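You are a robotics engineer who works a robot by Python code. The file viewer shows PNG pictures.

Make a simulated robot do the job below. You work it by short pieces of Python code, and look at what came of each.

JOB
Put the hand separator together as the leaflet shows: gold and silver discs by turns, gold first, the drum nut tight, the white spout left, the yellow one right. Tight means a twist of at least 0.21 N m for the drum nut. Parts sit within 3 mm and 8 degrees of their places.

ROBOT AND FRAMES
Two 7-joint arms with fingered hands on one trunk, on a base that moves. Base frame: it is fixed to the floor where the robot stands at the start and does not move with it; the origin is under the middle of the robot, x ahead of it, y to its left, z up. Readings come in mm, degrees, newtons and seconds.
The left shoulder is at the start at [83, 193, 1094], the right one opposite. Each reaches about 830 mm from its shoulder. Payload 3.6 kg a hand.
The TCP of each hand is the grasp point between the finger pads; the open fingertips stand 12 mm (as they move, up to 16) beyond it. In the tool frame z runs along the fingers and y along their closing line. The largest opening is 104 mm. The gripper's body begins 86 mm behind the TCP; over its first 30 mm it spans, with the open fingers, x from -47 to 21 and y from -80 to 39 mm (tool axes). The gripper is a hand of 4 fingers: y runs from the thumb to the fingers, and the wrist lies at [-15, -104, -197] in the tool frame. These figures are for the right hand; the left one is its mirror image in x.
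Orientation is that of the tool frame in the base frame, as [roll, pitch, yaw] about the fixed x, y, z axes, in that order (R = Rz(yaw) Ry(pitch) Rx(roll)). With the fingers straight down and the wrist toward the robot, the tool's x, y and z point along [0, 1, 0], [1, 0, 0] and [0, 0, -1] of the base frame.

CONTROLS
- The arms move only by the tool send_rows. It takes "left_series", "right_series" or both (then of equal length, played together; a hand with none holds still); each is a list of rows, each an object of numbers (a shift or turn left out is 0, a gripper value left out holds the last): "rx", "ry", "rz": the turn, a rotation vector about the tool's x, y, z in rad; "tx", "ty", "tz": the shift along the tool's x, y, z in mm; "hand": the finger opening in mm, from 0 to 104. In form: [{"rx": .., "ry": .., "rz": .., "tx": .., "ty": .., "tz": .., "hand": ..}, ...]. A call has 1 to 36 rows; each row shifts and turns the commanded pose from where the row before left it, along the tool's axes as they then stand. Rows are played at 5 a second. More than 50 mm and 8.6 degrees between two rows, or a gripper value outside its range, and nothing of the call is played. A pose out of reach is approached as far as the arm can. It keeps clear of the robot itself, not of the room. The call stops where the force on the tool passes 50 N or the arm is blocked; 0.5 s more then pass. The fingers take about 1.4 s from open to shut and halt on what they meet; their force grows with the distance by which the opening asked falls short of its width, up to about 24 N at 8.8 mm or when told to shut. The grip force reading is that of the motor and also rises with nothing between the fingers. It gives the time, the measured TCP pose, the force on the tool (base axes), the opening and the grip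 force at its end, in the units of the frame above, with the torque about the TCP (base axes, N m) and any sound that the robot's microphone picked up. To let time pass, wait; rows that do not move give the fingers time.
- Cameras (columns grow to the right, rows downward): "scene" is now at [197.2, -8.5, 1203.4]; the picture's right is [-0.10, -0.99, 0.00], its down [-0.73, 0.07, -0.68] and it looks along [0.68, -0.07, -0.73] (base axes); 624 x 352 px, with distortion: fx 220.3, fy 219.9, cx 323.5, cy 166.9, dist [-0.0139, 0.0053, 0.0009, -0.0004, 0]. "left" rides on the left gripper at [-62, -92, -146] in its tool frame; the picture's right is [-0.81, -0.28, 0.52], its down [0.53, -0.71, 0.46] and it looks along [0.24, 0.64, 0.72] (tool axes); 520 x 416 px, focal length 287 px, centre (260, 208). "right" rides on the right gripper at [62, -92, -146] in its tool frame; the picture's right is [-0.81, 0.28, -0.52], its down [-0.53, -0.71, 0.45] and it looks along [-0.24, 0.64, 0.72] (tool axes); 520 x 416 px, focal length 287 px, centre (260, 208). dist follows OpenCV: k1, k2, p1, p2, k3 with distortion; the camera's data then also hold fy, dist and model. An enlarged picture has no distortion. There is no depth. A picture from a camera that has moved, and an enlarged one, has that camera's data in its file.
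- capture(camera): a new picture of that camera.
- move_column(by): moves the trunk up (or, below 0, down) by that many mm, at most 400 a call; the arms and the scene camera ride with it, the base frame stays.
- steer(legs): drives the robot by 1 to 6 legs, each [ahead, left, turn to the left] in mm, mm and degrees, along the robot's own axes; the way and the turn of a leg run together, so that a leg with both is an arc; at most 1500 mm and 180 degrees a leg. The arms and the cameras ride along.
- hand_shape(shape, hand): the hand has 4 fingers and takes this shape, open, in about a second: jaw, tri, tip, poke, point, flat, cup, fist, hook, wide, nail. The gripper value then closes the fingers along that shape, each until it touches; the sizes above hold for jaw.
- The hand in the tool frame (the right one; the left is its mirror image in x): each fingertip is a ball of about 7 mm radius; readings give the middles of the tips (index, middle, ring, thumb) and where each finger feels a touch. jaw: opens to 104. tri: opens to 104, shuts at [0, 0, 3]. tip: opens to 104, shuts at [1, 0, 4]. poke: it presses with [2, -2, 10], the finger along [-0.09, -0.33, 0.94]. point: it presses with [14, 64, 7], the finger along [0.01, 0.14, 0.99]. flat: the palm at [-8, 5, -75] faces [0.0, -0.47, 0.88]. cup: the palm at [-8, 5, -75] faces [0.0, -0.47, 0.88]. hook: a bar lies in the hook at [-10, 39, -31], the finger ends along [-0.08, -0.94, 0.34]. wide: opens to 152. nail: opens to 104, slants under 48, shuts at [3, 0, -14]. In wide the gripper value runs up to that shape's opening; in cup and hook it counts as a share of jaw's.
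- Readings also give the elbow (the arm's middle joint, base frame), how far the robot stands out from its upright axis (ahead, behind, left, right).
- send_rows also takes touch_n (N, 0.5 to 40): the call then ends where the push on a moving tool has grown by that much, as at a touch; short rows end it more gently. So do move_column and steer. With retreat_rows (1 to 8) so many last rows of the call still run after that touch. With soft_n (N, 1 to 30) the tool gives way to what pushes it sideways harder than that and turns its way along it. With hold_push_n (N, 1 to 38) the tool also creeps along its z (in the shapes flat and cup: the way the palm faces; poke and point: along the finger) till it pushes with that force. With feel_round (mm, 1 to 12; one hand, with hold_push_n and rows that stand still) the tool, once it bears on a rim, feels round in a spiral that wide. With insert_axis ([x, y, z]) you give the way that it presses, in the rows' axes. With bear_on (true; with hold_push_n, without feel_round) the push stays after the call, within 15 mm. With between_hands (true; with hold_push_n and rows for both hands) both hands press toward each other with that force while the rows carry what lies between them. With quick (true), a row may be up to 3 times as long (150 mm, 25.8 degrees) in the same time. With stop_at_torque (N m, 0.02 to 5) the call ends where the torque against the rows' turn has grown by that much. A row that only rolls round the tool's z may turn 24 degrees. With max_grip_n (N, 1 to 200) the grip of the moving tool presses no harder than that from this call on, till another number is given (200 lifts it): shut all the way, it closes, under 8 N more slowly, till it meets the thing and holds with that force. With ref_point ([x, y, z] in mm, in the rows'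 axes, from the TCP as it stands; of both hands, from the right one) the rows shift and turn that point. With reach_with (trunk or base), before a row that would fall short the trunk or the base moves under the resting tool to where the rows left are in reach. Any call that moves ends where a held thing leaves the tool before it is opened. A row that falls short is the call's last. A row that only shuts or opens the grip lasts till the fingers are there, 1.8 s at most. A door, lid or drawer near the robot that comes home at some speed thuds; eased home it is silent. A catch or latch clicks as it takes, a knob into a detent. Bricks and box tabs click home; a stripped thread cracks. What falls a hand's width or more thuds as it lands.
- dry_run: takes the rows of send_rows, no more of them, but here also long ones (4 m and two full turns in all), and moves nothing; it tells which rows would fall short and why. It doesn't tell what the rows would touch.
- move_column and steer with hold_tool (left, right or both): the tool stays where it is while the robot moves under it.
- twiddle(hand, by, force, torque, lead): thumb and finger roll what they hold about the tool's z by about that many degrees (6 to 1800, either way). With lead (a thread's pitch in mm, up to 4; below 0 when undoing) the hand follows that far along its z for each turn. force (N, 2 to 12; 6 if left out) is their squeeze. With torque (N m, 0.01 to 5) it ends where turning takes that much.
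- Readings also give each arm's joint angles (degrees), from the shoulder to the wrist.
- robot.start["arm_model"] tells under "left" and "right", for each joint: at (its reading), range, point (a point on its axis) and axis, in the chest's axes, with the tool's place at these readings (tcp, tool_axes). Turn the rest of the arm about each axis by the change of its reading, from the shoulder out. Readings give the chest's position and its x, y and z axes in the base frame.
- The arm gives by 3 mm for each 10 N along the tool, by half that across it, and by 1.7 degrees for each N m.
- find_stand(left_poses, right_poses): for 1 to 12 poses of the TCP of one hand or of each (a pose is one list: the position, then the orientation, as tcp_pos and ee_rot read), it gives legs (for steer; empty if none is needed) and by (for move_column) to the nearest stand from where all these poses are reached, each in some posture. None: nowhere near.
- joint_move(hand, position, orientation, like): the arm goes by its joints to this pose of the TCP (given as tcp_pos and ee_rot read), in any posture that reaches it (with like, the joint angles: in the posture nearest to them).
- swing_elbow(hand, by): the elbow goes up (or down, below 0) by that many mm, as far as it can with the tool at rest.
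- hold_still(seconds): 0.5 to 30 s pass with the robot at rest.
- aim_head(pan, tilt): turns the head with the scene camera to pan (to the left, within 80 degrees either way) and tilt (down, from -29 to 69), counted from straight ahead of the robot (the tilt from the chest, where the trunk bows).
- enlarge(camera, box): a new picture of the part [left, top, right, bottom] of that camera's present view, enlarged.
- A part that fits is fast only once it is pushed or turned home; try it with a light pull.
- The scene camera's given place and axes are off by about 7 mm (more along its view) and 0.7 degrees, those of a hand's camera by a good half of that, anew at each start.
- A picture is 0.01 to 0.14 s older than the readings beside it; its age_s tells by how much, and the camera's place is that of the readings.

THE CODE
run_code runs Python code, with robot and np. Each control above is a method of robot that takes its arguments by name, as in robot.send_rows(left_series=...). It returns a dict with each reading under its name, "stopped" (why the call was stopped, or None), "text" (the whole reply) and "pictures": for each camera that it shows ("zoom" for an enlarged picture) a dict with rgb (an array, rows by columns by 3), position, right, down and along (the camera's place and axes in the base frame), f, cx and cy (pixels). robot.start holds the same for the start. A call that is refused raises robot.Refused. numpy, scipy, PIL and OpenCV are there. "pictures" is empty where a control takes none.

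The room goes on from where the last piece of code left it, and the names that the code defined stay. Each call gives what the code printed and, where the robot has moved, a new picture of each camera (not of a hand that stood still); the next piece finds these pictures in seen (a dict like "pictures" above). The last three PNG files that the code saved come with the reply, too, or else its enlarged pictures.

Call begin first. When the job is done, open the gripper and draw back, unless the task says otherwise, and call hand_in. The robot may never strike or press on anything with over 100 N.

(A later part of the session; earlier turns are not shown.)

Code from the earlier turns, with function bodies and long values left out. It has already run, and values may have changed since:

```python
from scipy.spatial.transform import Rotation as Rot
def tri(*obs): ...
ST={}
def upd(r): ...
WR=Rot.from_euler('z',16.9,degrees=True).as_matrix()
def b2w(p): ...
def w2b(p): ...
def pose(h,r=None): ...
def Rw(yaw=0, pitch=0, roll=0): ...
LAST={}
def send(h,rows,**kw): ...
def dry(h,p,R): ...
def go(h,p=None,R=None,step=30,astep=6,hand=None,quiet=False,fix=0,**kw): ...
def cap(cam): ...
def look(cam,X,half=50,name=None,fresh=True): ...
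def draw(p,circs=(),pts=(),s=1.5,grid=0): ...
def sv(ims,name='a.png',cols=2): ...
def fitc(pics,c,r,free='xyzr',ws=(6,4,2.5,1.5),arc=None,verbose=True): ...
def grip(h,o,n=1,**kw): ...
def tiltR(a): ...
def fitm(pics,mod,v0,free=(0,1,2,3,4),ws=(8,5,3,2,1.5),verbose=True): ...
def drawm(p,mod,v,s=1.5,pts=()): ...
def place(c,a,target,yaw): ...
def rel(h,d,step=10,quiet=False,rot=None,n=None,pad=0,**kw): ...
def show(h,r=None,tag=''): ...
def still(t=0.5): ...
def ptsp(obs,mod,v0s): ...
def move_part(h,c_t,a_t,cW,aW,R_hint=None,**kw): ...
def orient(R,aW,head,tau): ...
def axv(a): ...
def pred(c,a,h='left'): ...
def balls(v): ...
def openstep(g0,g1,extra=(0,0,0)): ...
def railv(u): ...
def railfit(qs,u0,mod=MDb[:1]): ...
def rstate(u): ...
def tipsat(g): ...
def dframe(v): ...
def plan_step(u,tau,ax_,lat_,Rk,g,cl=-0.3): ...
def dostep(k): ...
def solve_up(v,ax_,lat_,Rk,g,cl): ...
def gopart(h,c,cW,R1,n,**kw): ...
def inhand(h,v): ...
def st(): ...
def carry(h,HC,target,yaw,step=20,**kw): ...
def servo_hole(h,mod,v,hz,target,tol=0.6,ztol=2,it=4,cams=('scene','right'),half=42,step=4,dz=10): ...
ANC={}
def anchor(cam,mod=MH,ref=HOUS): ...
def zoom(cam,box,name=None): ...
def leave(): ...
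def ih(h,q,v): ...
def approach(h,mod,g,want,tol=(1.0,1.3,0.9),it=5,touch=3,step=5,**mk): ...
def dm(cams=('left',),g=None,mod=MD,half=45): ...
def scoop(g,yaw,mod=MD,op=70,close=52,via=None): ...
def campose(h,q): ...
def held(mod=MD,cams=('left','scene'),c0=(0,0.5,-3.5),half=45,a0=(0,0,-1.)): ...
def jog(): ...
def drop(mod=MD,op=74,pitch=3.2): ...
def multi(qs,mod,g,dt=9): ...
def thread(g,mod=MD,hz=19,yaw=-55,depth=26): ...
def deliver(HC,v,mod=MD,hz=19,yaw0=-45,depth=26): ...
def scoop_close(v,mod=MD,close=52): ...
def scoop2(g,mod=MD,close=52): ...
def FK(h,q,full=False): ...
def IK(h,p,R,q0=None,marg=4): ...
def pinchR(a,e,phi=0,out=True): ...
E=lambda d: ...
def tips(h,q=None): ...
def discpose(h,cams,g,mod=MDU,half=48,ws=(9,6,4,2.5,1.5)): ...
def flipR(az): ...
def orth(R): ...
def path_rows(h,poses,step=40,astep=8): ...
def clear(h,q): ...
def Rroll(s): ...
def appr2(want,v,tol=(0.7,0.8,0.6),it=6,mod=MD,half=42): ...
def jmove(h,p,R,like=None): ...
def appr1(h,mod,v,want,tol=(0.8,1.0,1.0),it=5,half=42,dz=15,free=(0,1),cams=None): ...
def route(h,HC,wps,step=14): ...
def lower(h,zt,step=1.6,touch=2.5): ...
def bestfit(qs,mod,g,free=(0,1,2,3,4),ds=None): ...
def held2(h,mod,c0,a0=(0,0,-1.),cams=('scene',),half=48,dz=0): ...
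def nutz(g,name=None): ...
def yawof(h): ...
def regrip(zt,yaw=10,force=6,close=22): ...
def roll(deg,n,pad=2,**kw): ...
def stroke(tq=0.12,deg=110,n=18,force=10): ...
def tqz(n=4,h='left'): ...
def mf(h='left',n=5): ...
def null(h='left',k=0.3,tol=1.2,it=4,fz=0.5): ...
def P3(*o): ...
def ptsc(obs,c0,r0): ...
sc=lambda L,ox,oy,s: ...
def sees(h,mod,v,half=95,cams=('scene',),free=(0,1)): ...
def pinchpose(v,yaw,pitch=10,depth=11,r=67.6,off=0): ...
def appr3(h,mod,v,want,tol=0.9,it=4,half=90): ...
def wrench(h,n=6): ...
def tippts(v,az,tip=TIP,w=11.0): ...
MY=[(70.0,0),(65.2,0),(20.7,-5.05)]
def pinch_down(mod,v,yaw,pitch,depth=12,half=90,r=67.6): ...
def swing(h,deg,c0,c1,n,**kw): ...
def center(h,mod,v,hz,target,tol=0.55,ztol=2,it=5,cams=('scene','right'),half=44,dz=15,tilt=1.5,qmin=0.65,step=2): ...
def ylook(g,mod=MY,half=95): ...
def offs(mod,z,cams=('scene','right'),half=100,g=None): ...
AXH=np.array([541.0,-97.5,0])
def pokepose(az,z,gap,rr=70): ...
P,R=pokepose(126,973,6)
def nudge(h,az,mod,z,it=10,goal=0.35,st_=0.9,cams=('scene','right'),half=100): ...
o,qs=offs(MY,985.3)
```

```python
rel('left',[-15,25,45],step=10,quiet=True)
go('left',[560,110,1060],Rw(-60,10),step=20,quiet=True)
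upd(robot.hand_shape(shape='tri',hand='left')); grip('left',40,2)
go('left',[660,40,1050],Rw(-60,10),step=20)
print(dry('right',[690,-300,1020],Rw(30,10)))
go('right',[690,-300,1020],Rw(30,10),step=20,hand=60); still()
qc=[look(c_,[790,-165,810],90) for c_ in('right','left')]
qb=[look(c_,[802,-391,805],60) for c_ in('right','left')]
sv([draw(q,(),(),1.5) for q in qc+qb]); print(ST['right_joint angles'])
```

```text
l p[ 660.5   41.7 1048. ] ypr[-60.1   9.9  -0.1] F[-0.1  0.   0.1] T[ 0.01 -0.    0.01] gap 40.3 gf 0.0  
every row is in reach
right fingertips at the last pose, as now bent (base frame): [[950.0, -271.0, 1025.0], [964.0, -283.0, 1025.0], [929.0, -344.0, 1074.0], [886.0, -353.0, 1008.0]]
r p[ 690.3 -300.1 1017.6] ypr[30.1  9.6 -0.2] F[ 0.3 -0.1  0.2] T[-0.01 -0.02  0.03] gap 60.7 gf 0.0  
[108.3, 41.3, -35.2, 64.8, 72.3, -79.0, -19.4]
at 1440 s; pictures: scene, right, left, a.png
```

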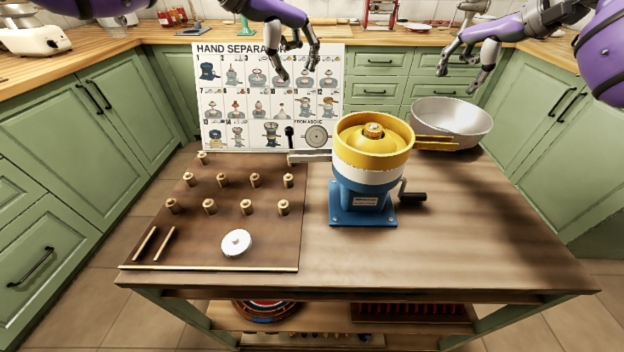

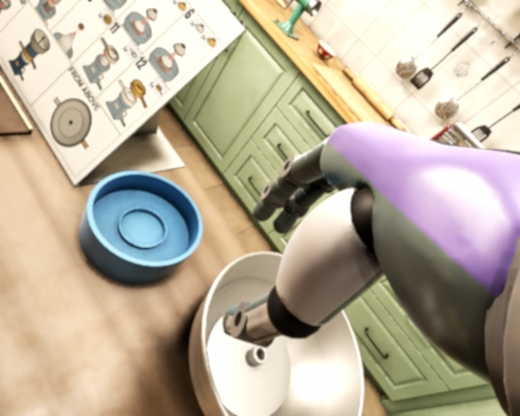

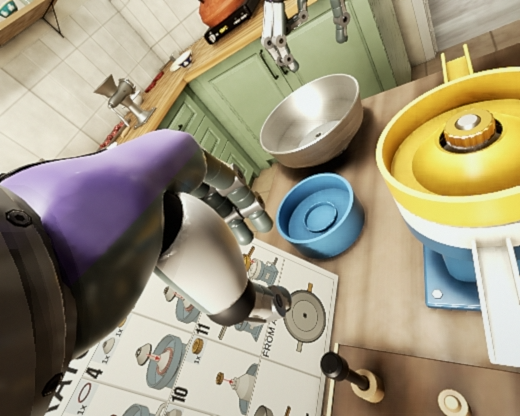

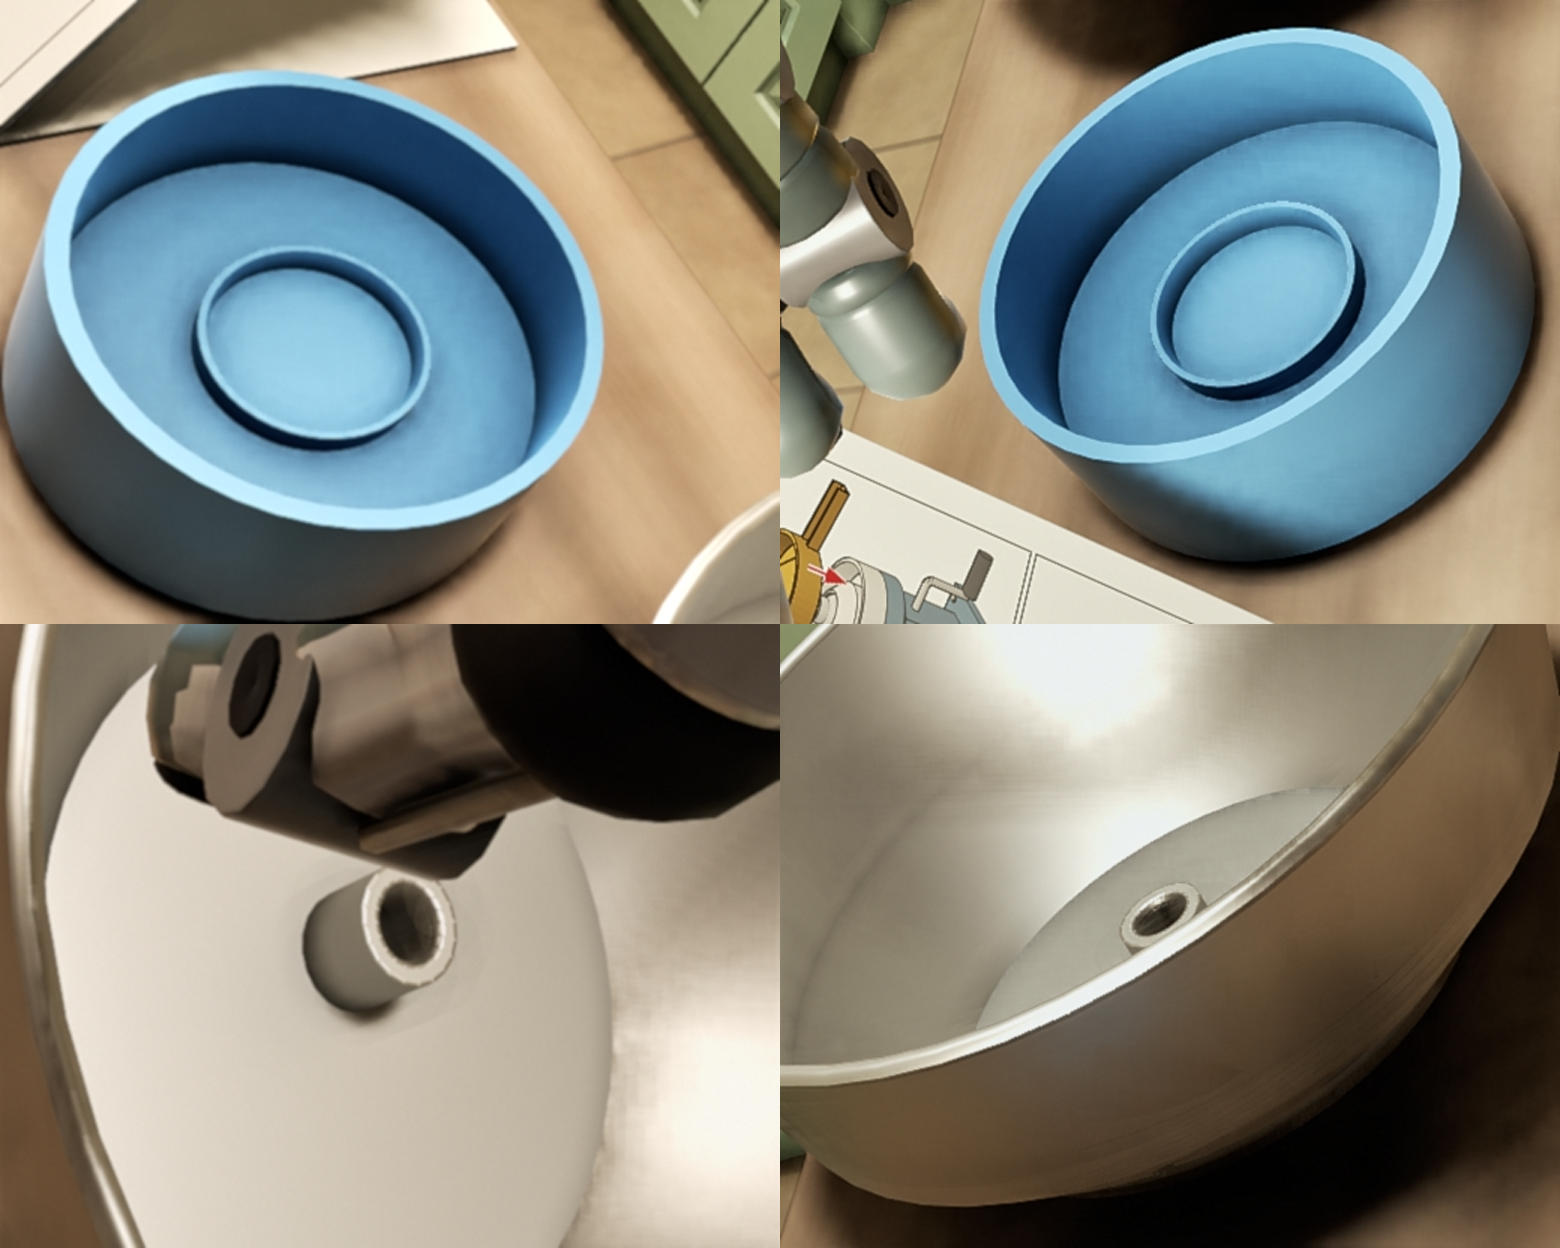

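```python
X,er=tri((qc[0],314/1.5,342/1.5),(qc[1],(1252-780)/1.5,294/1.5)); print(X,er)
ring=fitc(qc,X,31,ws=(8,5,3,2,1.5)); ringi=fitc(qc,ring[0],ring[1]-2,free='r',ws=(2.5,1.5))
u=ptsc([(qc[0],sc([(44,260),(120,115),(280,70),(480,150),(603,340),(540,490),(370,528),(170,460)],0,0,1.5)),(qc[1],sc([(979,320),(1060,140),(1300,28),(1461,170),(1400,340),(1120,462)],780,0,1.5))],X+[0,0,30],70)
ro=fitc(qc,u[:3],u[3],ws=(3,2,1.5)); ri=fitc(qc,ro[0],65.2,free='r',ws=(3,2,1.5))
fl=fitc(qc,ro[0]-[0,0,36],65.2,free='z',ws=(10,6,3,2)); lo=fitc(qc,np.r_[ro[0][:2],788],70,free='z',ws=(10,6,3,2))
Xb,er=tri((qb[0],409/1.5,(925-624)/1.5),(qb[1],(1162-780)/1.5,(918-624)/1.5)); print(Xb,er)
bo=fitc(qb,Xb,10,ws=(5,3,2,1.5)); bi=fitc(qb,bo[0],7,free='r',ws=(4,2,1.5)); bf=fitc(qb[:1],bo[0]-[0,0,22],bo[1],free='z',ws=(14,8,4,2))
MC=[(ro[1],0),(ri[1],0),(ring[1],ring[0][2]-ro[0][2])]
sv([drawm(q,MC+[(65.2,fl[0][2]-ro[0][2]),(70,lo[0][2]-ro[0][2])],ro[0],1.3) for q in qc]+[drawm(q,[(bo[1],0),(bi[1],0),(bo[1],bf[0][2]-bo[0][2])],bo[0],1.3) for q in qb])
```

```text
[ 763.76 -166.08  811.95] [0.07 0.07]
c [ 764.45 -166.26  812.06] r 30.13 med 0.31 144
c [ 764.45 -166.26  812.06] r 29.81 med 0.35 144
[ 765.04 -166.58  840.97   70.97] 5.76
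c [ 764.37 -166.22  842.49] r 70.71 med 0.24 144
c [ 764.37 -166.22  842.49] r 65.39 med 0.25 144
c [ 764.37 -166.22  806.64] r 65.20 med 0.43 88
c [ 764.37 -166.22  787.45] r 70.00 med 0.35 75
[ 800.48 -390.17  812.25] [0.65 0.65]
c [ 799.73 -388.15  812.91] r 9.00 med 0.49 140
c [ 799.73 -388.15  812.91] r 6.62 med 0.80 137
c [ 799.73 -388.15  791.9 ] r 9.00 med 0.66 56
at 1440 s; pictures: a.png
```

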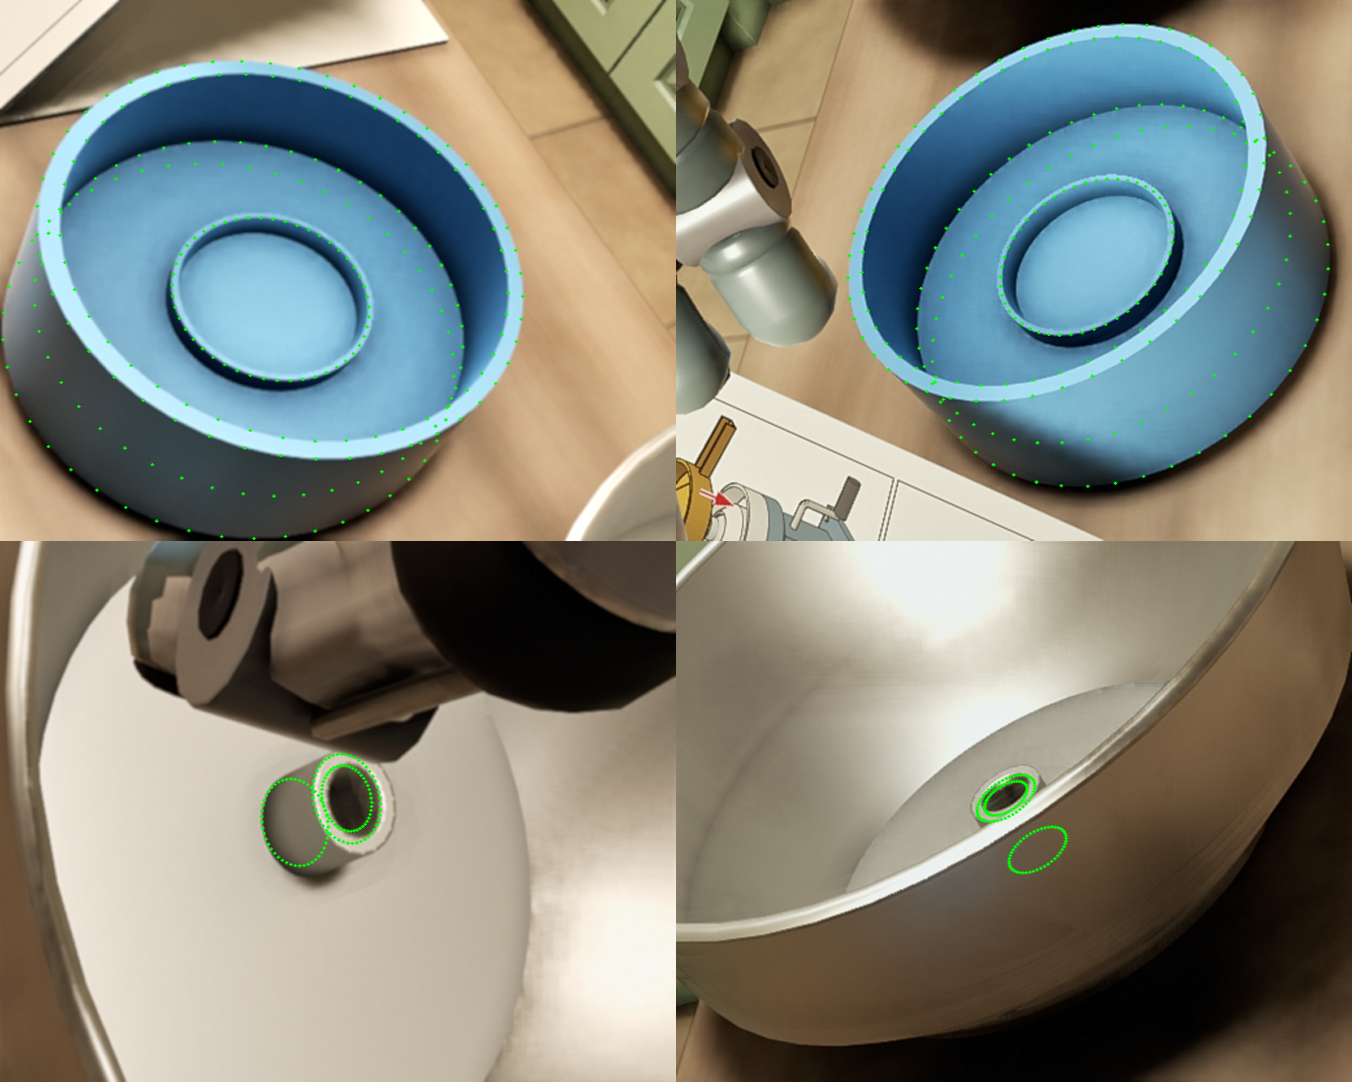

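```python
VC=np.array([764.4,-166.2,842.5,0,0]); MC=[(70.6,0),(65.4,0)]
def P6(p,R): return [float(x) for x in w2b(p)]+[float(x) for x in Rot.from_matrix(WR@R).as_euler('xyz',degrees=True)]
Pc,Rc=pinchpose(VC,56,pitch=19,depth=22,r=68); Ps,Rs=pinchpose(np.array([541,-97.5,1039.8]),40,pitch=19,depth=22,r=68)
for nm,L in(('chamber',[(Pc,Rc),(Pc+[0,0,60],Rc),(Ps,Rs)]),('bowl pick',[(np.array([800,-390,806]),Rw(10,8)),(np.array([800,-390,950]),Rw(10,8))]),('bowl both',[(np.array([800,-390,806]),Rw(10,8)),(np.array([541,-97.5,1065]),Rw(40,8)),(np.array([541,-97.5,1110]),Rw(40,8))])):
    r=robot.find_stand(right_poses=[P6(*x) for x in L]); print(nm,r['text'])
q,er=IK('right',Pc,Rc); print(q.round(),er,np.round(FK('right',q,True)[2][3:]))
print(dry('right',Pc,Rc))
```

```text
chamber legs: [[75.0, -75.0, 0.0]]
by: -100.0
bowl pick legs: [[75.0, -150.0, 0.0], [0.0, 0.0, 15.0]]
by: -100.0
bowl both legs: [[75.0, -75.0, 0.0], [0.0, 0.0, 15.0]]
by: -100.0
[100.  22. -26.  25.  86. -70. -76.] 0.01655739123980127 [[ 366. -302. 1002.]
 [ 454. -333.  977.]
 [ 647. -367.  976.]
 [ 672. -329.  946.]]
every row is in reach
right fingertips at the last pose, as now bent (base frame): [[935.0, -194.0, 835.0], [952.0, -199.0, 834.0], [949.0, -262.0, 877.0], [922.0, -264.0, 811.0]]
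at 1440 s; pictures: scene
```

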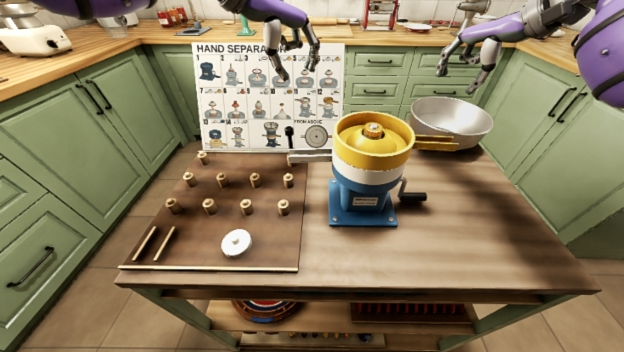

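```python
go('left',[600,130,1090],Rw(-60,10),step=20,quiet=True); go('right',[600,-300,1090],Rw(30,10),step=20,quiet=True)
r=upd(robot.steer(legs=[[90,-80,0]])); print(r['stopped'],r['robot x, y, heading'],b2w(r['robot x, y, heading'][:2]+[0]),r['stands out'],r.get('heard'))
still(); show('left'); show('right'); ANC.clear()
qs=[look(c_,[541,-97.5,940],110) for c_ in('scene','left','right')]
sv([drawm(q,[(70,985.3-921.2),(65.2,985.3-921.2),(70,32.3),(70,0),(70.6,-24.85)],[541,-98,921.2],1.3) for q in qs])
```

```text
None [287.3, -284.5, 16.7] [ 92.66 -86.47   0.  ] [662.0, 280.0, 465.0, 504.0] None
l p[ 601.5  129.5 1092.2] ypr[-59.9  10.    0.1] F[-0.1  0.2 -0.2] T[ 0.02 -0.01  0.01] gap 40.6 gf 0.0  
r p[ 600.8 -300.9 1093.4] ypr[30.  10.  -0.1] F[ 0.8 -0.7 -0.1] T[-0.04  0.01  0.03] gap 60.7 gf 0.0
at 1445 s; pictures: scene, right, left, a.png
```

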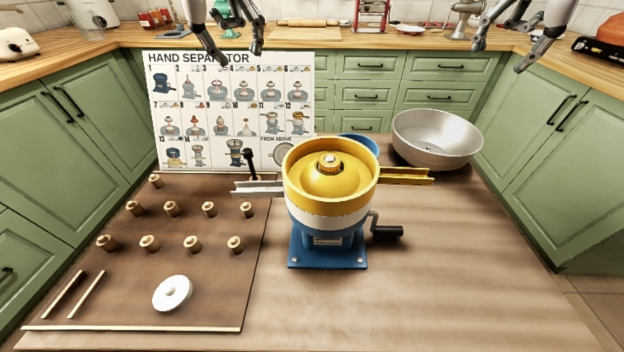

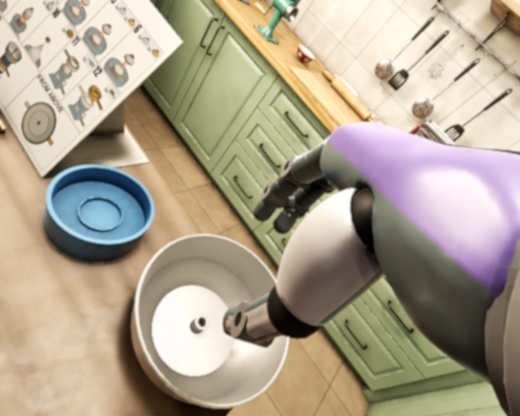

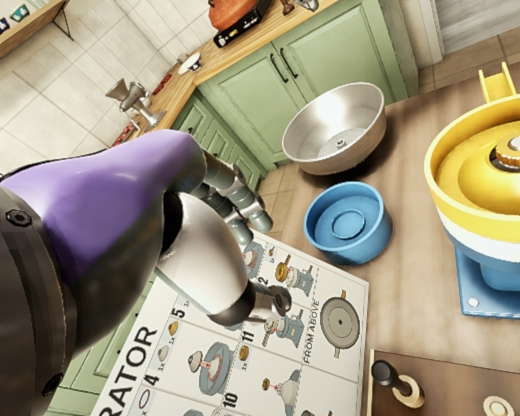

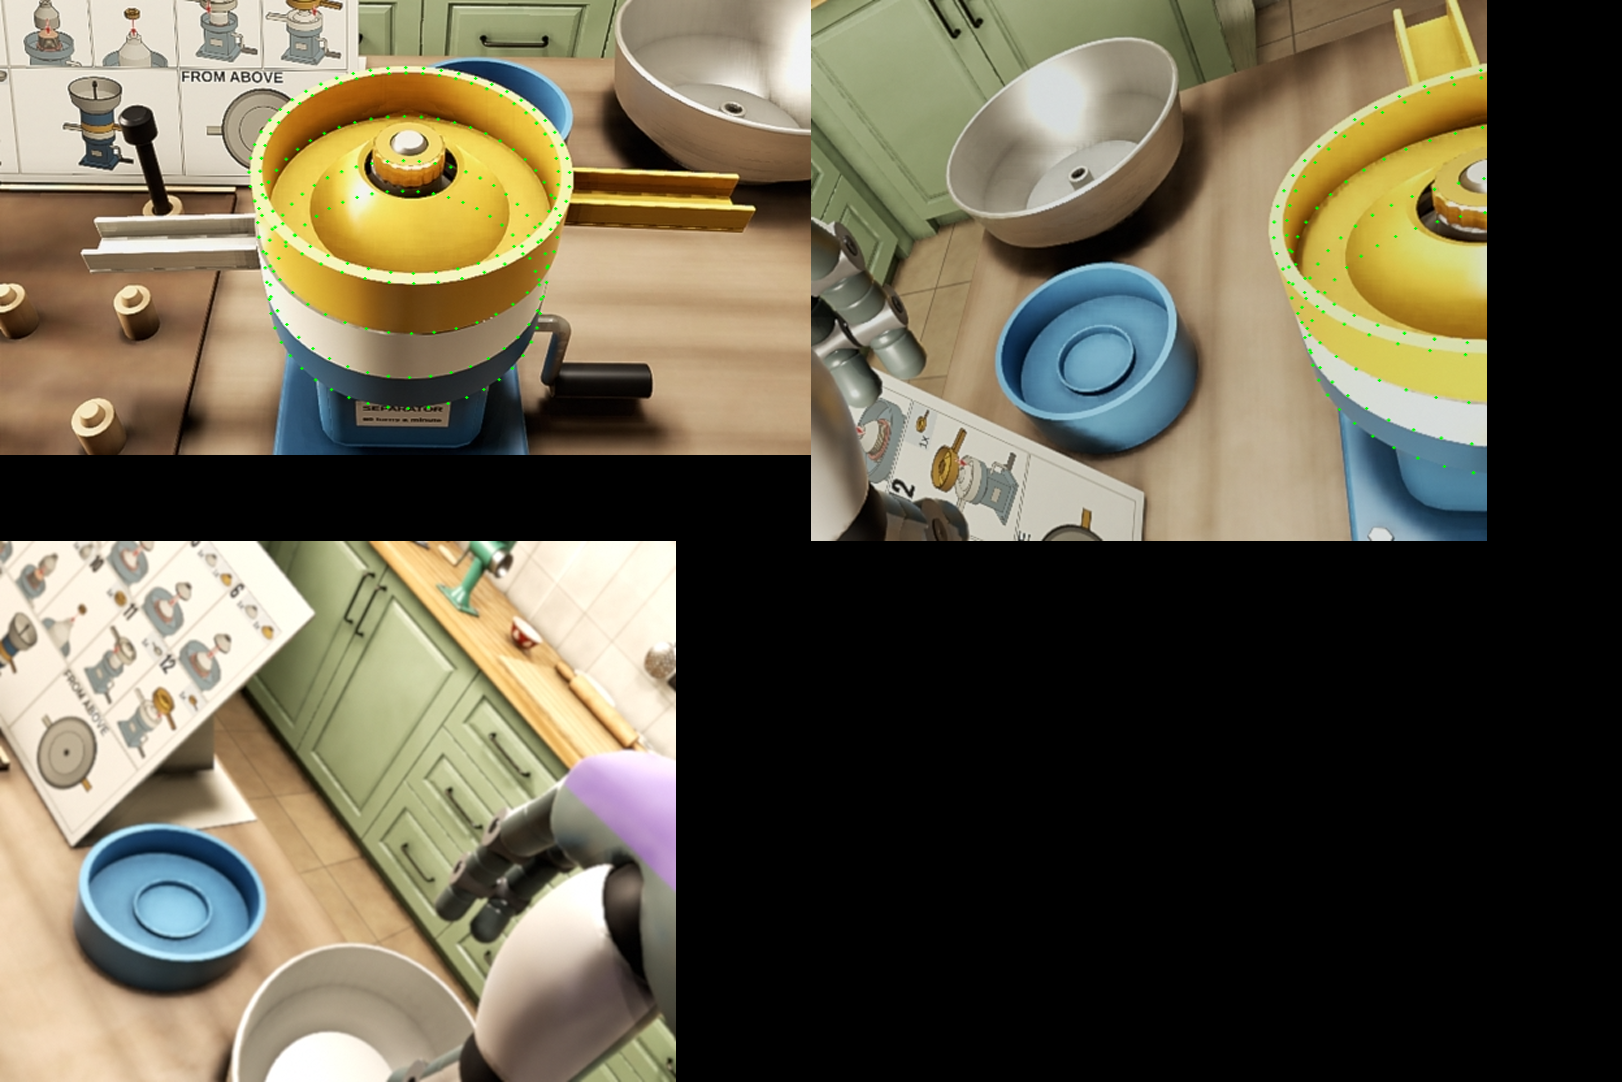

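```python
print(ST['left_tcp_pos'],ST['right_tcp_pos'],pose('left')[0],pose('right')[0])
print(campose('left',cap('left'))[0],campose('right',cap('right'))[0],FK('left',ST['left_joint angles'])[0],FK('right',ST['right_joint angles'])[0])
r=robot.hold_still(seconds=0.5); print(r['text'])
```

```text
[820.3, 19.8, 1092.2] [945.6, -392.0, 1092.7] [ 691.11   49.74 1092.2 ] [ 691.28 -380.7  1092.7 ]
[ 691.99   47.95 1092.71] [ 691.99 -381.01 1092.88] [ 692.21   49.02 1092.01] [ 691.51 -381.04 1093.37]
clock: 1445.8
left_tcp_pos: [820.3, 19.8, 1092.2]
left_ee_rot: [170.0, -0.1, 47.0]
left_contact_force: [-0.5, -0.7, 0.2]
left_mean force: [0.45, -0.23, 0.14]
left_ft_torque: [-0.02, 0.0, 0.0]
left_finger_gap: 40.6
left_gripper_force: 0.0
left_shape: tri
left_fingertips: [[-7.9, 26.2, 4.0], [9.2, 25.1, 2.8], [24.7, -6.6, -54.6], [-0.3, -28.6, 1.5]]
left_joint angles: [151.5, 45.4, -101.3, 80.0, 128.9, -60.0, -28.8]
left_elbow: [454.0, 181.2, 1197.9]
right_tcp_pos: [945.6, -392.0, 1092.7]
right_ee_rot: [170.1, 0.0, 136.9]
right_contact_force: [0.7, -1.0, 1.1]
right_mean force: [0.45, -0.4, 0.2]
right_ft_torque: [-0.01, 0.02, -0.01]
right_finger_gap: 60.7
right_gripper_force: 0.1
right_shape: tri
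right_fingertips: [[8.0, 36.5, 3.5], [-9.0, 36.4, 3.5], [-25.4, -7.6, -56.0], [0.8, -38.0, 2.5]]
right_joint angles: [110.2, 52.4, -32.0, 85.6, 79.8, -89.3, -5.5]
right_elbow: [683.8, -607.4, 1069.3]
trunk travel left (down, up): [-320.0, 216.0]
robot x, y, heading: [287.6, -284.7, 16.7]
stands out: [662.0, 280.0, 465.0, 504.0]
chest position: [350.8, -262.3, 1100.6]
chest axes: [[0.8006, 0.2424, -0.5479], [-0.2898, 0.9571, 0.0], [0.5244, 0.1588, 0.8365]]
head pan, tilt: [0.0, 42.0]
at 1446 s; pictures: scene
```

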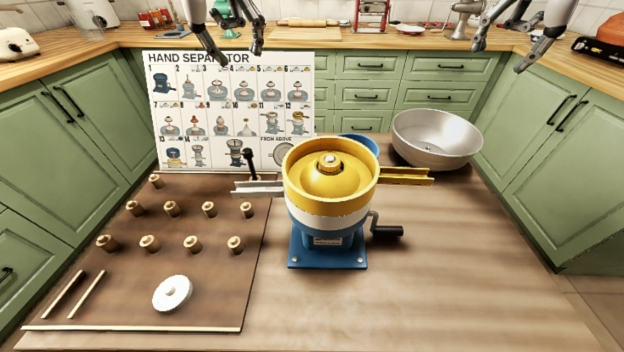

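```python
go('left',[590,170,1100],Rw(-85),step=20)
grip('right',16,3)
YC=52
Pc,Rc=pinchpose(VC,YC,pitch=19,depth=22,r=68)
print(dry('right',Pc+[0,0,140],Rc)); go('right',Pc+[10,-20,180],Rc,step=20,quiet=True)
go('right',Pc+[0,0,70],Rc,step=12,touch_n=5); still()
q=np.array(ST['right_joint angles']); print(q,np.round(FK('right',q,True)[2][3:]))
v,c,qs=sees('right',MC,VC,half=95,cams=('left',))
sv([drawm(q,MC,v,1.3,tips('right',qs[0])) for q in qs])
```

```text
l p[ 589.6  168.9 1099.4] ypr[-85.   -0.    0.2] F[-0.6  0.1 -0.7] T[0.01 0.02 0.01] gap 40.6 gf 0.1  
every row is in reach
right fingertips at the last pose, as now bent (base frame): [[924.0, -212.0, 965.0], [941.0, -218.0, 965.0], [942.0, -262.0, 1015.0], [922.0, -244.0, 956.0]]
r p[ 719.1 -221.8  893.6] ypr[52.3 19.2 -0.1] F[-0.4  0.1  0.8] T[ 0.    0.01 -0.01] gap 14.9 gf 0.0  
[ 83.1  40.3 -34.5  90.1  80.6 -61.6 -25.5] [[ 382. -466.  946.]
 [ 474. -445.  968.]
 [ 633. -361. 1045.]
 [ 660. -324. 1014.]]
fit [ 764.01 -168.54  842.5     0.      0.  ] inl 0.90 112
fit [ 764.41 -165.56  842.5     0.      0.  ] inl 0.75 63
  in hand [-2.38 48.52 71.85]
at 1457 s; pictures: scene, right, left, a.png
```

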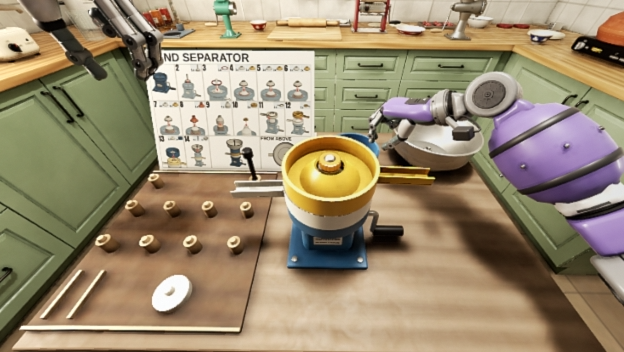

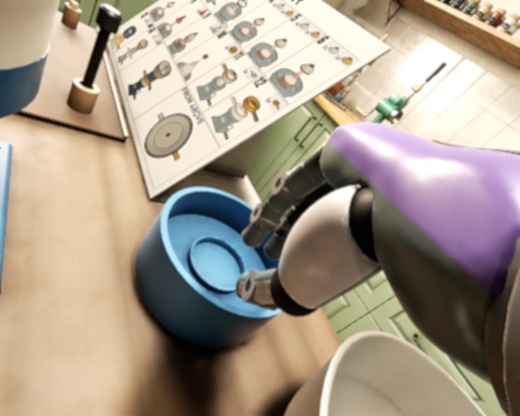

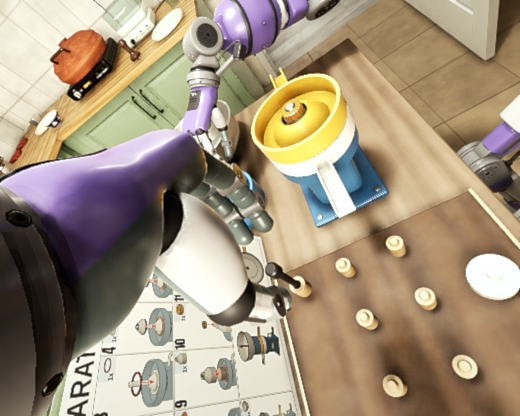

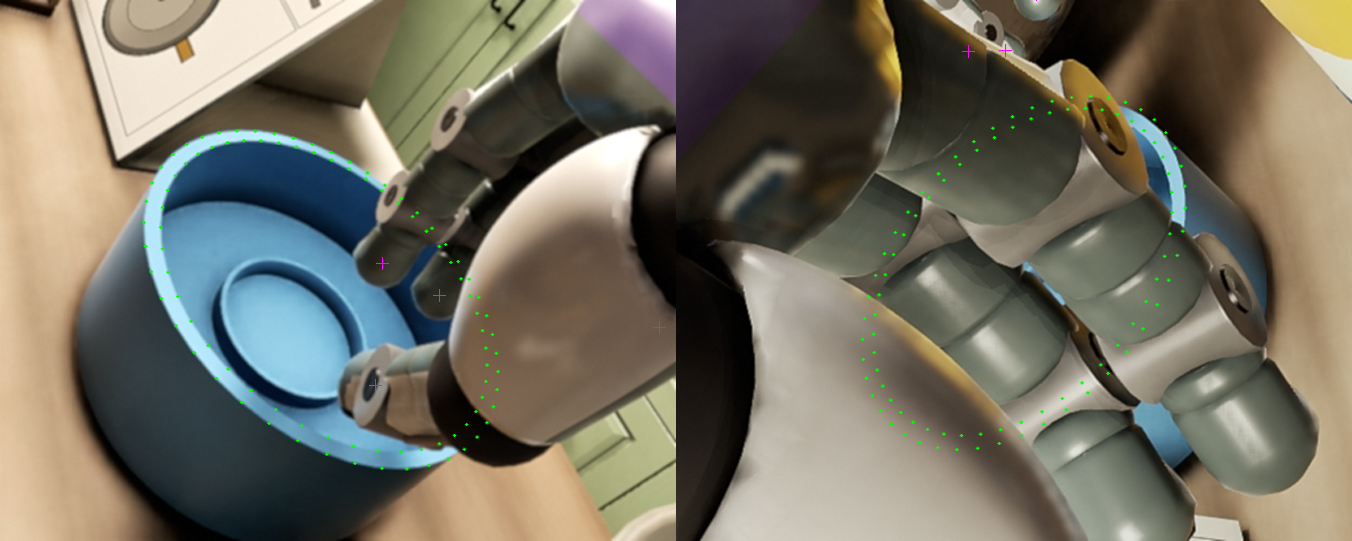

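```python
r=upd(robot.swing_elbow(hand='right',by=90)); print(ST['right_joint angles'],r['stopped'])
MC3=[(70.6,0),(65.4,0),(30.5,-30.4)]
ok,v,qs=pinch_down(MC,v,YC,19,depth=22,r=68)
q=np.array(ST['right_joint angles']); print(q,np.round(FK('right',q,True)[2][3:]))
if ok:
    grip('right',0,6,max_grip_n=24); show('right'); print(LAST['r'].get('right_touch'))
    rel('right',[0,0,22],step=2,pad=4); R=pose('right')[1]
    HR,v,qs=held2('right',MC,R.T@(v[:3]+[0,0,22]-pose('right')[0]),a0=R.T@np.array([0,0,1.]),half=95,cams=('left',)); print(wrench('right',4),LAST['r'].get('right_touch'))
sv([drawm(q,MC,v,1.3) for q in qs])
```

```text
[106.6, 52.1, -73.6, 90.0, 100.7, -40.4, -25.7] None
fit [ 762.32 -167.65  842.5     0.      0.  ] inl 0.76 111
  err [  1.56  -0.9  -34.19]
fit [ 763.8  -167.27  842.5     0.      0.  ] inl 0.91 92
  err [ 0.36 -0.1  -2.17]
fit [ 763.25 -167.75  842.5     0.      0.  ] inl 0.75 89
  err [-0.44 -0.97  1.24]
fit [ 762.15 -168.46  842.5     0.      0.  ] inl 0.70 93
  err [-0.81 -0.54  0.59]
fit [ 762.69 -169.9   842.5     0.      0.  ] inl 0.67 91
  err [-1.14 -1.05  0.05]
r p[ 720.2 -224.3  825.9] ypr[52.4 18.7 -0.3] Fm[ 0.2 -0.1 -0.6] T[-0.03 -0.04 -0.01] gap 14.9 gf 0.1  
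fit [ 762.64 -167.61  842.5     0.      0.  ] inl 0.82 92
fit [ 761.3  -171.21  842.5     0.      0.  ] inl 0.41 75
  in hand [-0.38 70.31  6.46]
[54.57 53.89 97.08 83.46] [826.82 827.52 876.74 818.61] None
[ 99.2  50.4 -74.3  86.2 102.1 -34.6 -33.4] [[ 381. -498. 1006.]
 [ 472. -470.  992.]
 [ 634. -361.  978.]
 [ 661. -325.  947.]]
r p[ 720.2 -224.3  825.7] ypr[52.4 18.6 -0.3] Fm[0.2 0.  0. ] T[-0.03  0.01 -0.01] gap 0.3 gf 23.3 xx-x 
[[9.3, 2.7, 2.9], [-6.4, 3.4, 2.4], None, [2.0, -2.6, 4.6]]
r p[ 721.3 -223.2  846.9] ypr[52.4 19.   0.2] Fm[ 0.1 -0.1 -0.7] T[-0.01  0.02  0.02] gap 0.7 gf 24.2 xx-x 
best [ 763.55 -169.27  864.28   -4.5    -2.78] q 0.60
   held [-0.61 71.1   6.67] [ 0.09  0.35 -0.93]
(array([ 0.22, -0.67, -0.88]), array([-0.05,  0.07,  0.  ])) [[8.4, 4.3, 3.2], [-11.8, 4.3, 2.4], None, [1.0, -2.1, 3.9]]
at 1476 s; pictures: scene, right, a.png
```

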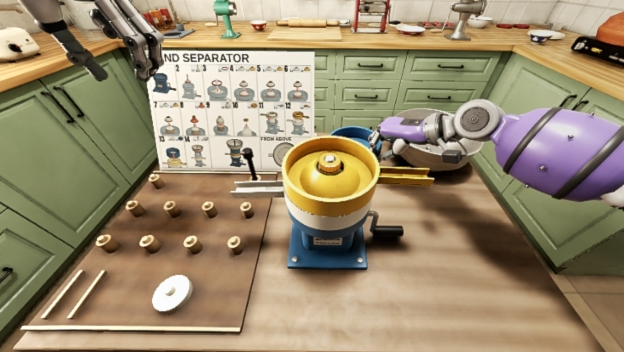

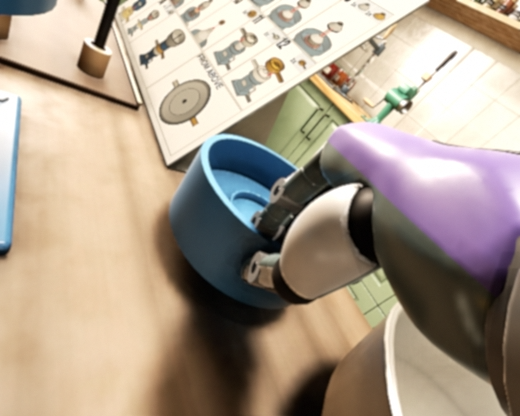

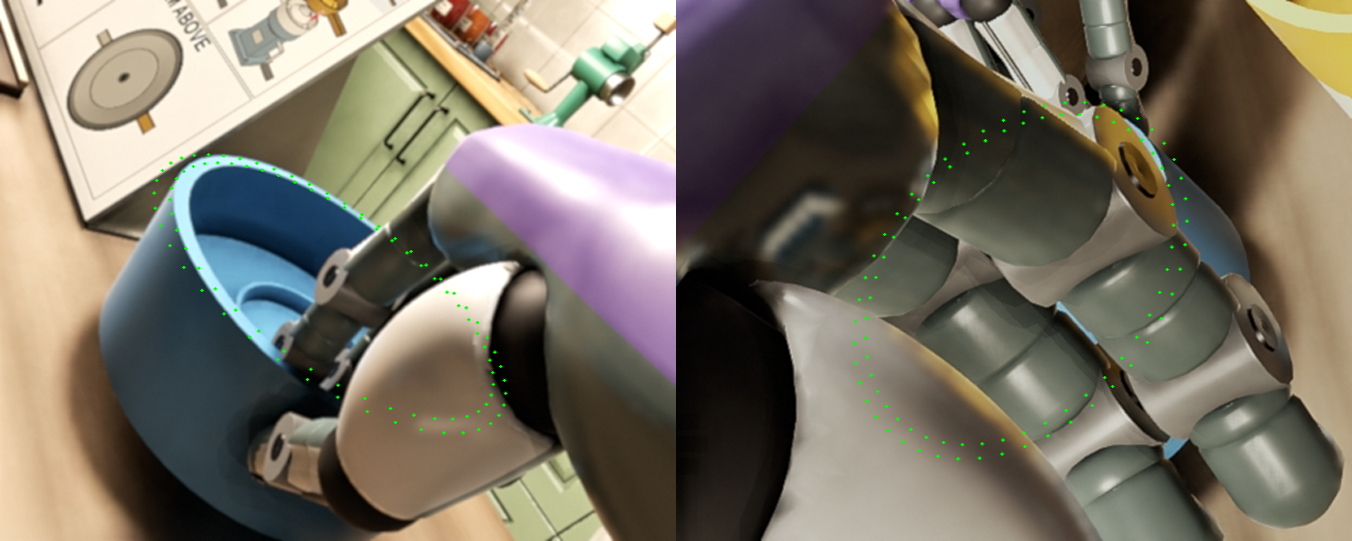

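```python
r=rel('right',[0,0,215],step=9); R=pose('right')[1]
HR,v,qs=held2('right',MC,(-3,70,7),a0=(0.0,0.33,-0.94),half=100,cams=('scene','left'))
tgt=np.array([541,-97.5,1082]); P,R=place(*HR,tgt,45); print(dry('right',P,R))
sv([drawm(q,MC+[(70.6,-54.5)],v,1.3) for q in qs])
```

```text
r p[ 720.8 -223.1 1063.4] ypr[52.3 19.   0.2] F[-0.1  0.4 -1.4] T[-0.09  0.05 -0.03] gap 0.6 gf 23.5 xx-x 
best [ 760.61 -165.48 1077.98   -2.26   -1.32] q 0.70
   held [ 3.42 70.02  9.83] [ 0.04  0.34 -0.94]
every row is in reach
right fingertips at the last pose, as now bent (base frame): [[687.0, -217.0, 1066.0], [702.0, -224.0, 1065.0], [702.0, -264.0, 1126.0], [687.0, -233.0, 1062.0]]
at 1482 s; pictures: scene, right, a.png
```

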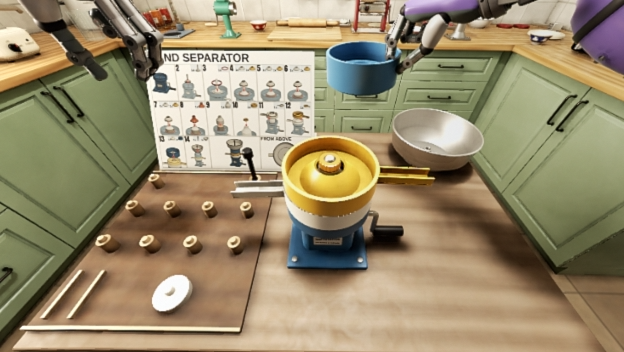

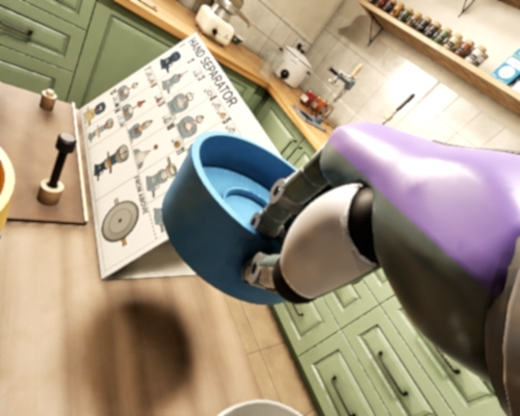

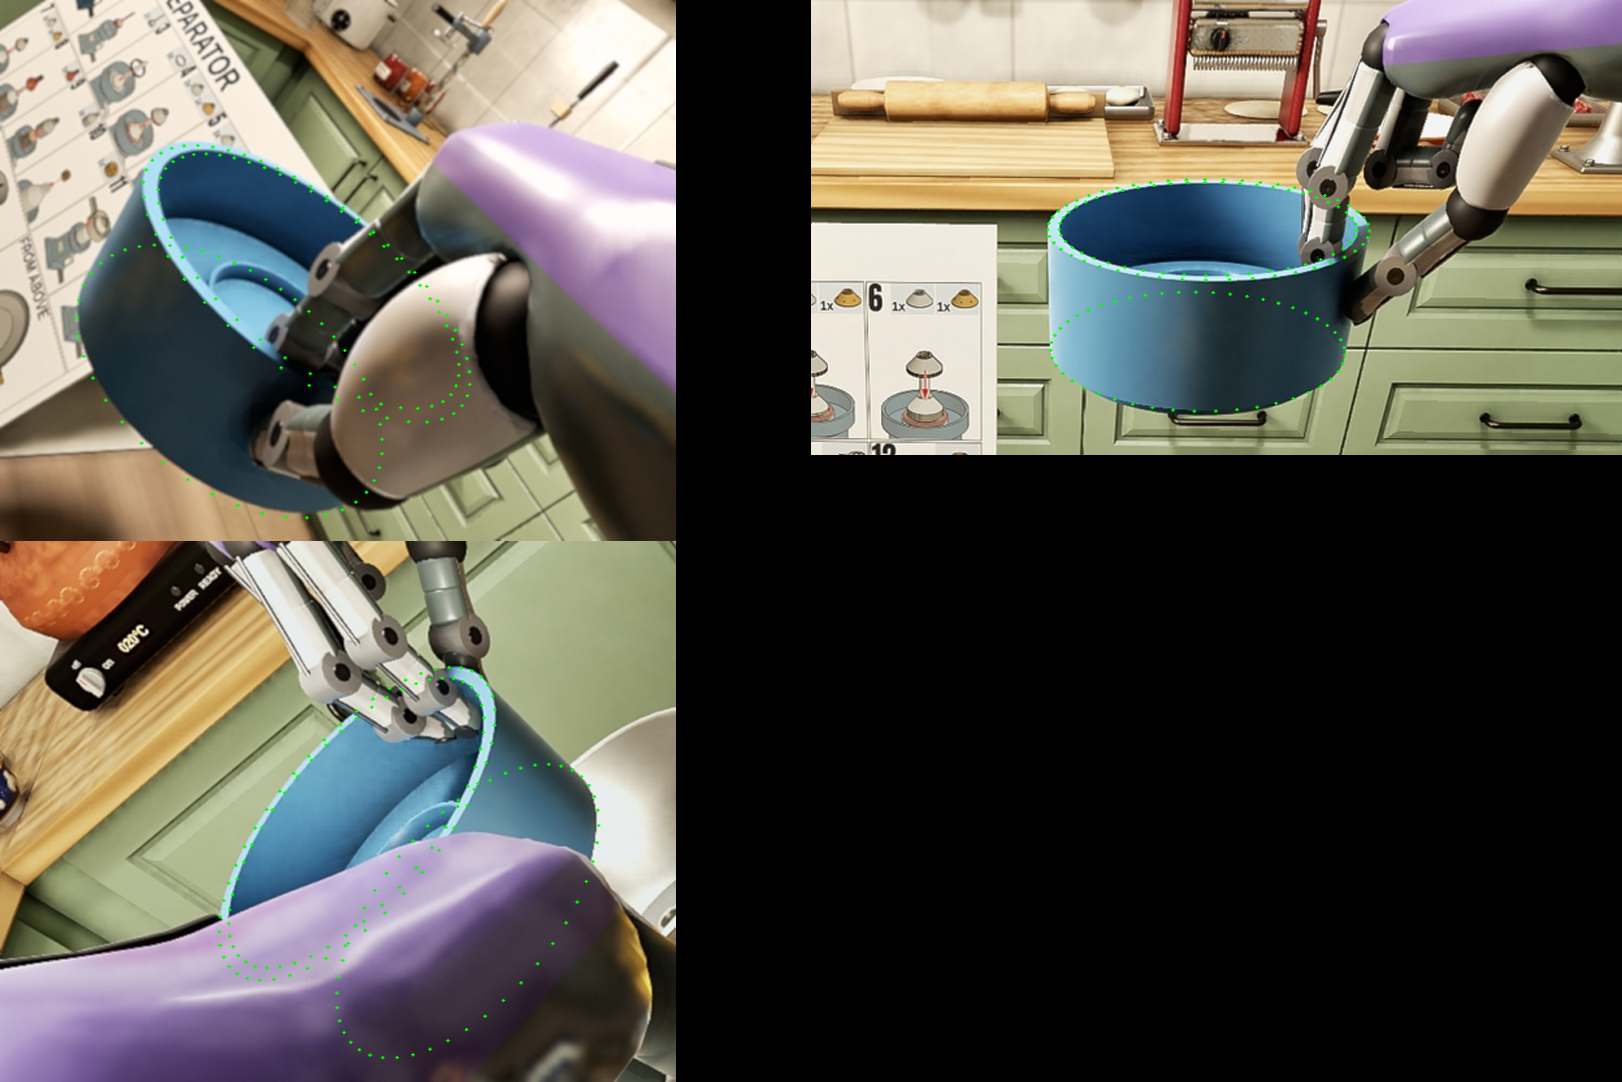

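```python
qy=[look(c_,[541,-97.5,950],100) for c_ in('scene','left')]
VYS=fitm(qy,MY,[541,-98.5,985.3],free=(0,1,2),ws=(5,3,2,1.5)); HL=fitm(qy,[(70.6,0)],[541,-97.5,896.35],free=(0,1),ws=(4,3,2,1.5))
MC2=MC+[(70.6,-54.5)]
r=go('right',P,R,step=8,astep=1); still()
v=pred(*HR,'right')
ok,v,qs=center('right',MC2,v,0,[VYS[0],VYS[1],1053],tol=1.3,cams=('scene','left'),half=100,dz=-25,tilt=1.3,qmin=0.55,it=3)
sv([drawm(q,MC2,v,1.3) for q in qs])
```

```text
fit [542.03 -98.89 985.16   0.     0.  ] inl 0.59 414
fit [541.9  -97.85 896.35   0.     0.  ] inl 0.90 81
r p[ 494.5 -149.1 1067.9] ypr[44.9 19.8  2.4] F[ 0.4 -0.7 -2. ] T[-0.02  0.06 -0.01] gap 0.2 gf 24.5 xx-x 
best [ 541.11  -99.26 1082.34   -0.6    -1.69] q 0.62
   off [-0.92 -0.37 29.34] tilt 1.8
best [ 543.13  -98.56 1050.83   -3.78   -0.56] q 0.89
   off [ 1.1   0.33 -2.17] tilt 3.8
best [ 541.91  -98.16 1052.94    0.86    0.43] q 0.80
   off [-0.12  0.73 -0.06] tilt 1.0
at 1495 s; pictures: scene, right, a.png
```

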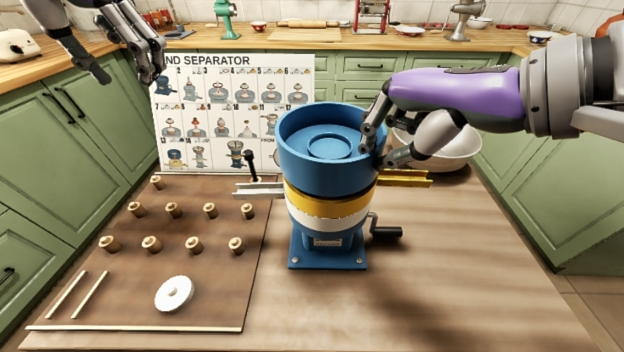

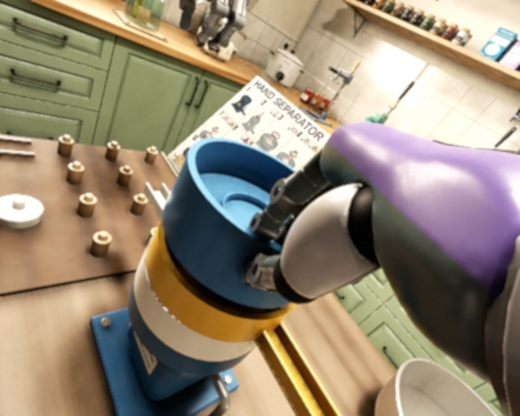

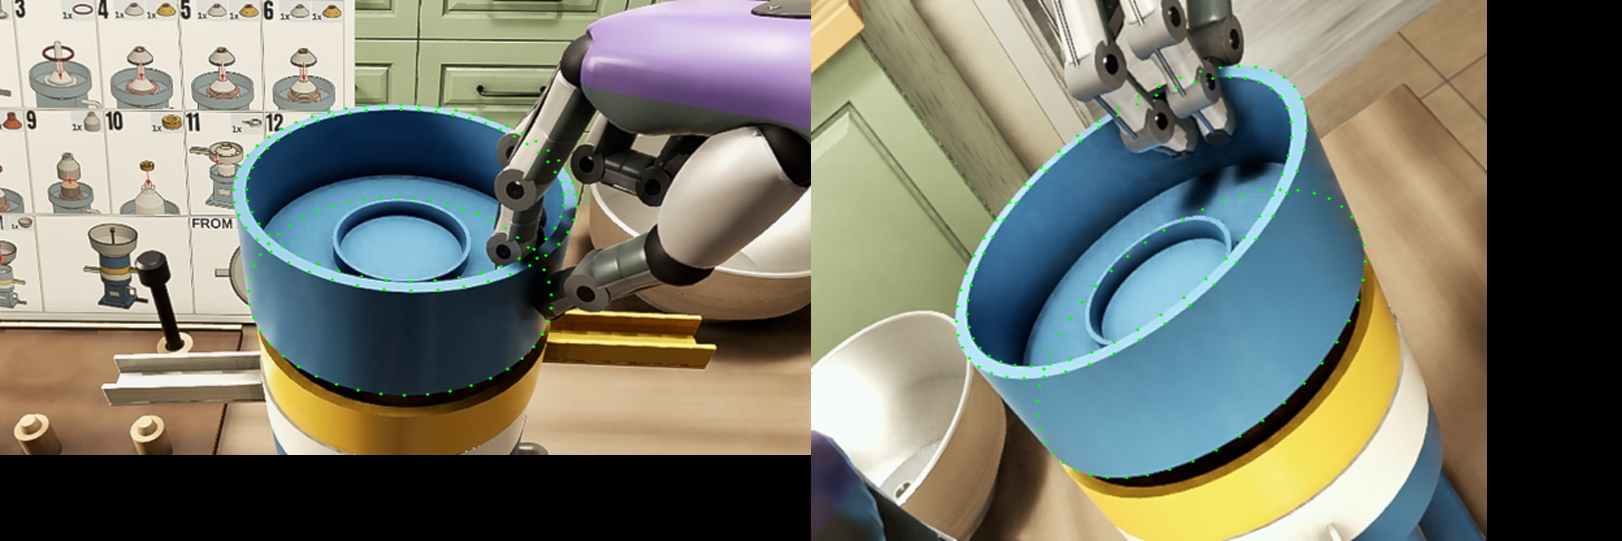

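```python
def clook(g,mod,half=100,dz=-25,cams=('scene','left')):
    qs=[look(c_,[541,-97.5,g[2]+dz],half) for c_ in cams]
    return bestfit(qs,mod,g),qs
TG=np.array([541.9,-98.2])
for k in range(8):
    b=v[:3]-tiltR(v[3:5])[:,2]*54.5; d=TG-b[:2]; d=d*(0.6 if np.hypot(*d)>1.0 else 0); dz=-min(3,v[2]-1039.7+0.8)
    r=rel('right',[d[0],d[1],dz],step=0.8,pad=3,touch_n=3); v,qs=clook(v+[d[0],d[1],dz,0,0],MC2)
    if r['stopped'] or v[2]<1040.8 or np.hypot(*v[3:5])>3.5: break
sv([drawm(q,MC2,v,1.3) for q in qs])
```

```text
r p[ 495.9 -149.5 1033.5] ypr[43.1 20.6  7.8] Fm[-0.  -0.2 -1. ] T[-0.07  0.05 -0.02] gap 1.1 gf 24.1 xx-x 
best [ 542.19  -99.24 1049.74    0.87    0.31] q 0.83
r p[ 495.9 -148.  1032.2] ypr[43.1 20.6  7.8] Fm[-0.2  0.1 -1.2] T[-0.04  0.07  0.  ] gap 0.4 gf 24.0 xx-x 
best [ 545.97 -104.88 1052.05    4.95   -0.96] q 0.78
at 1498 s; pictures: scene, right, a.png
```

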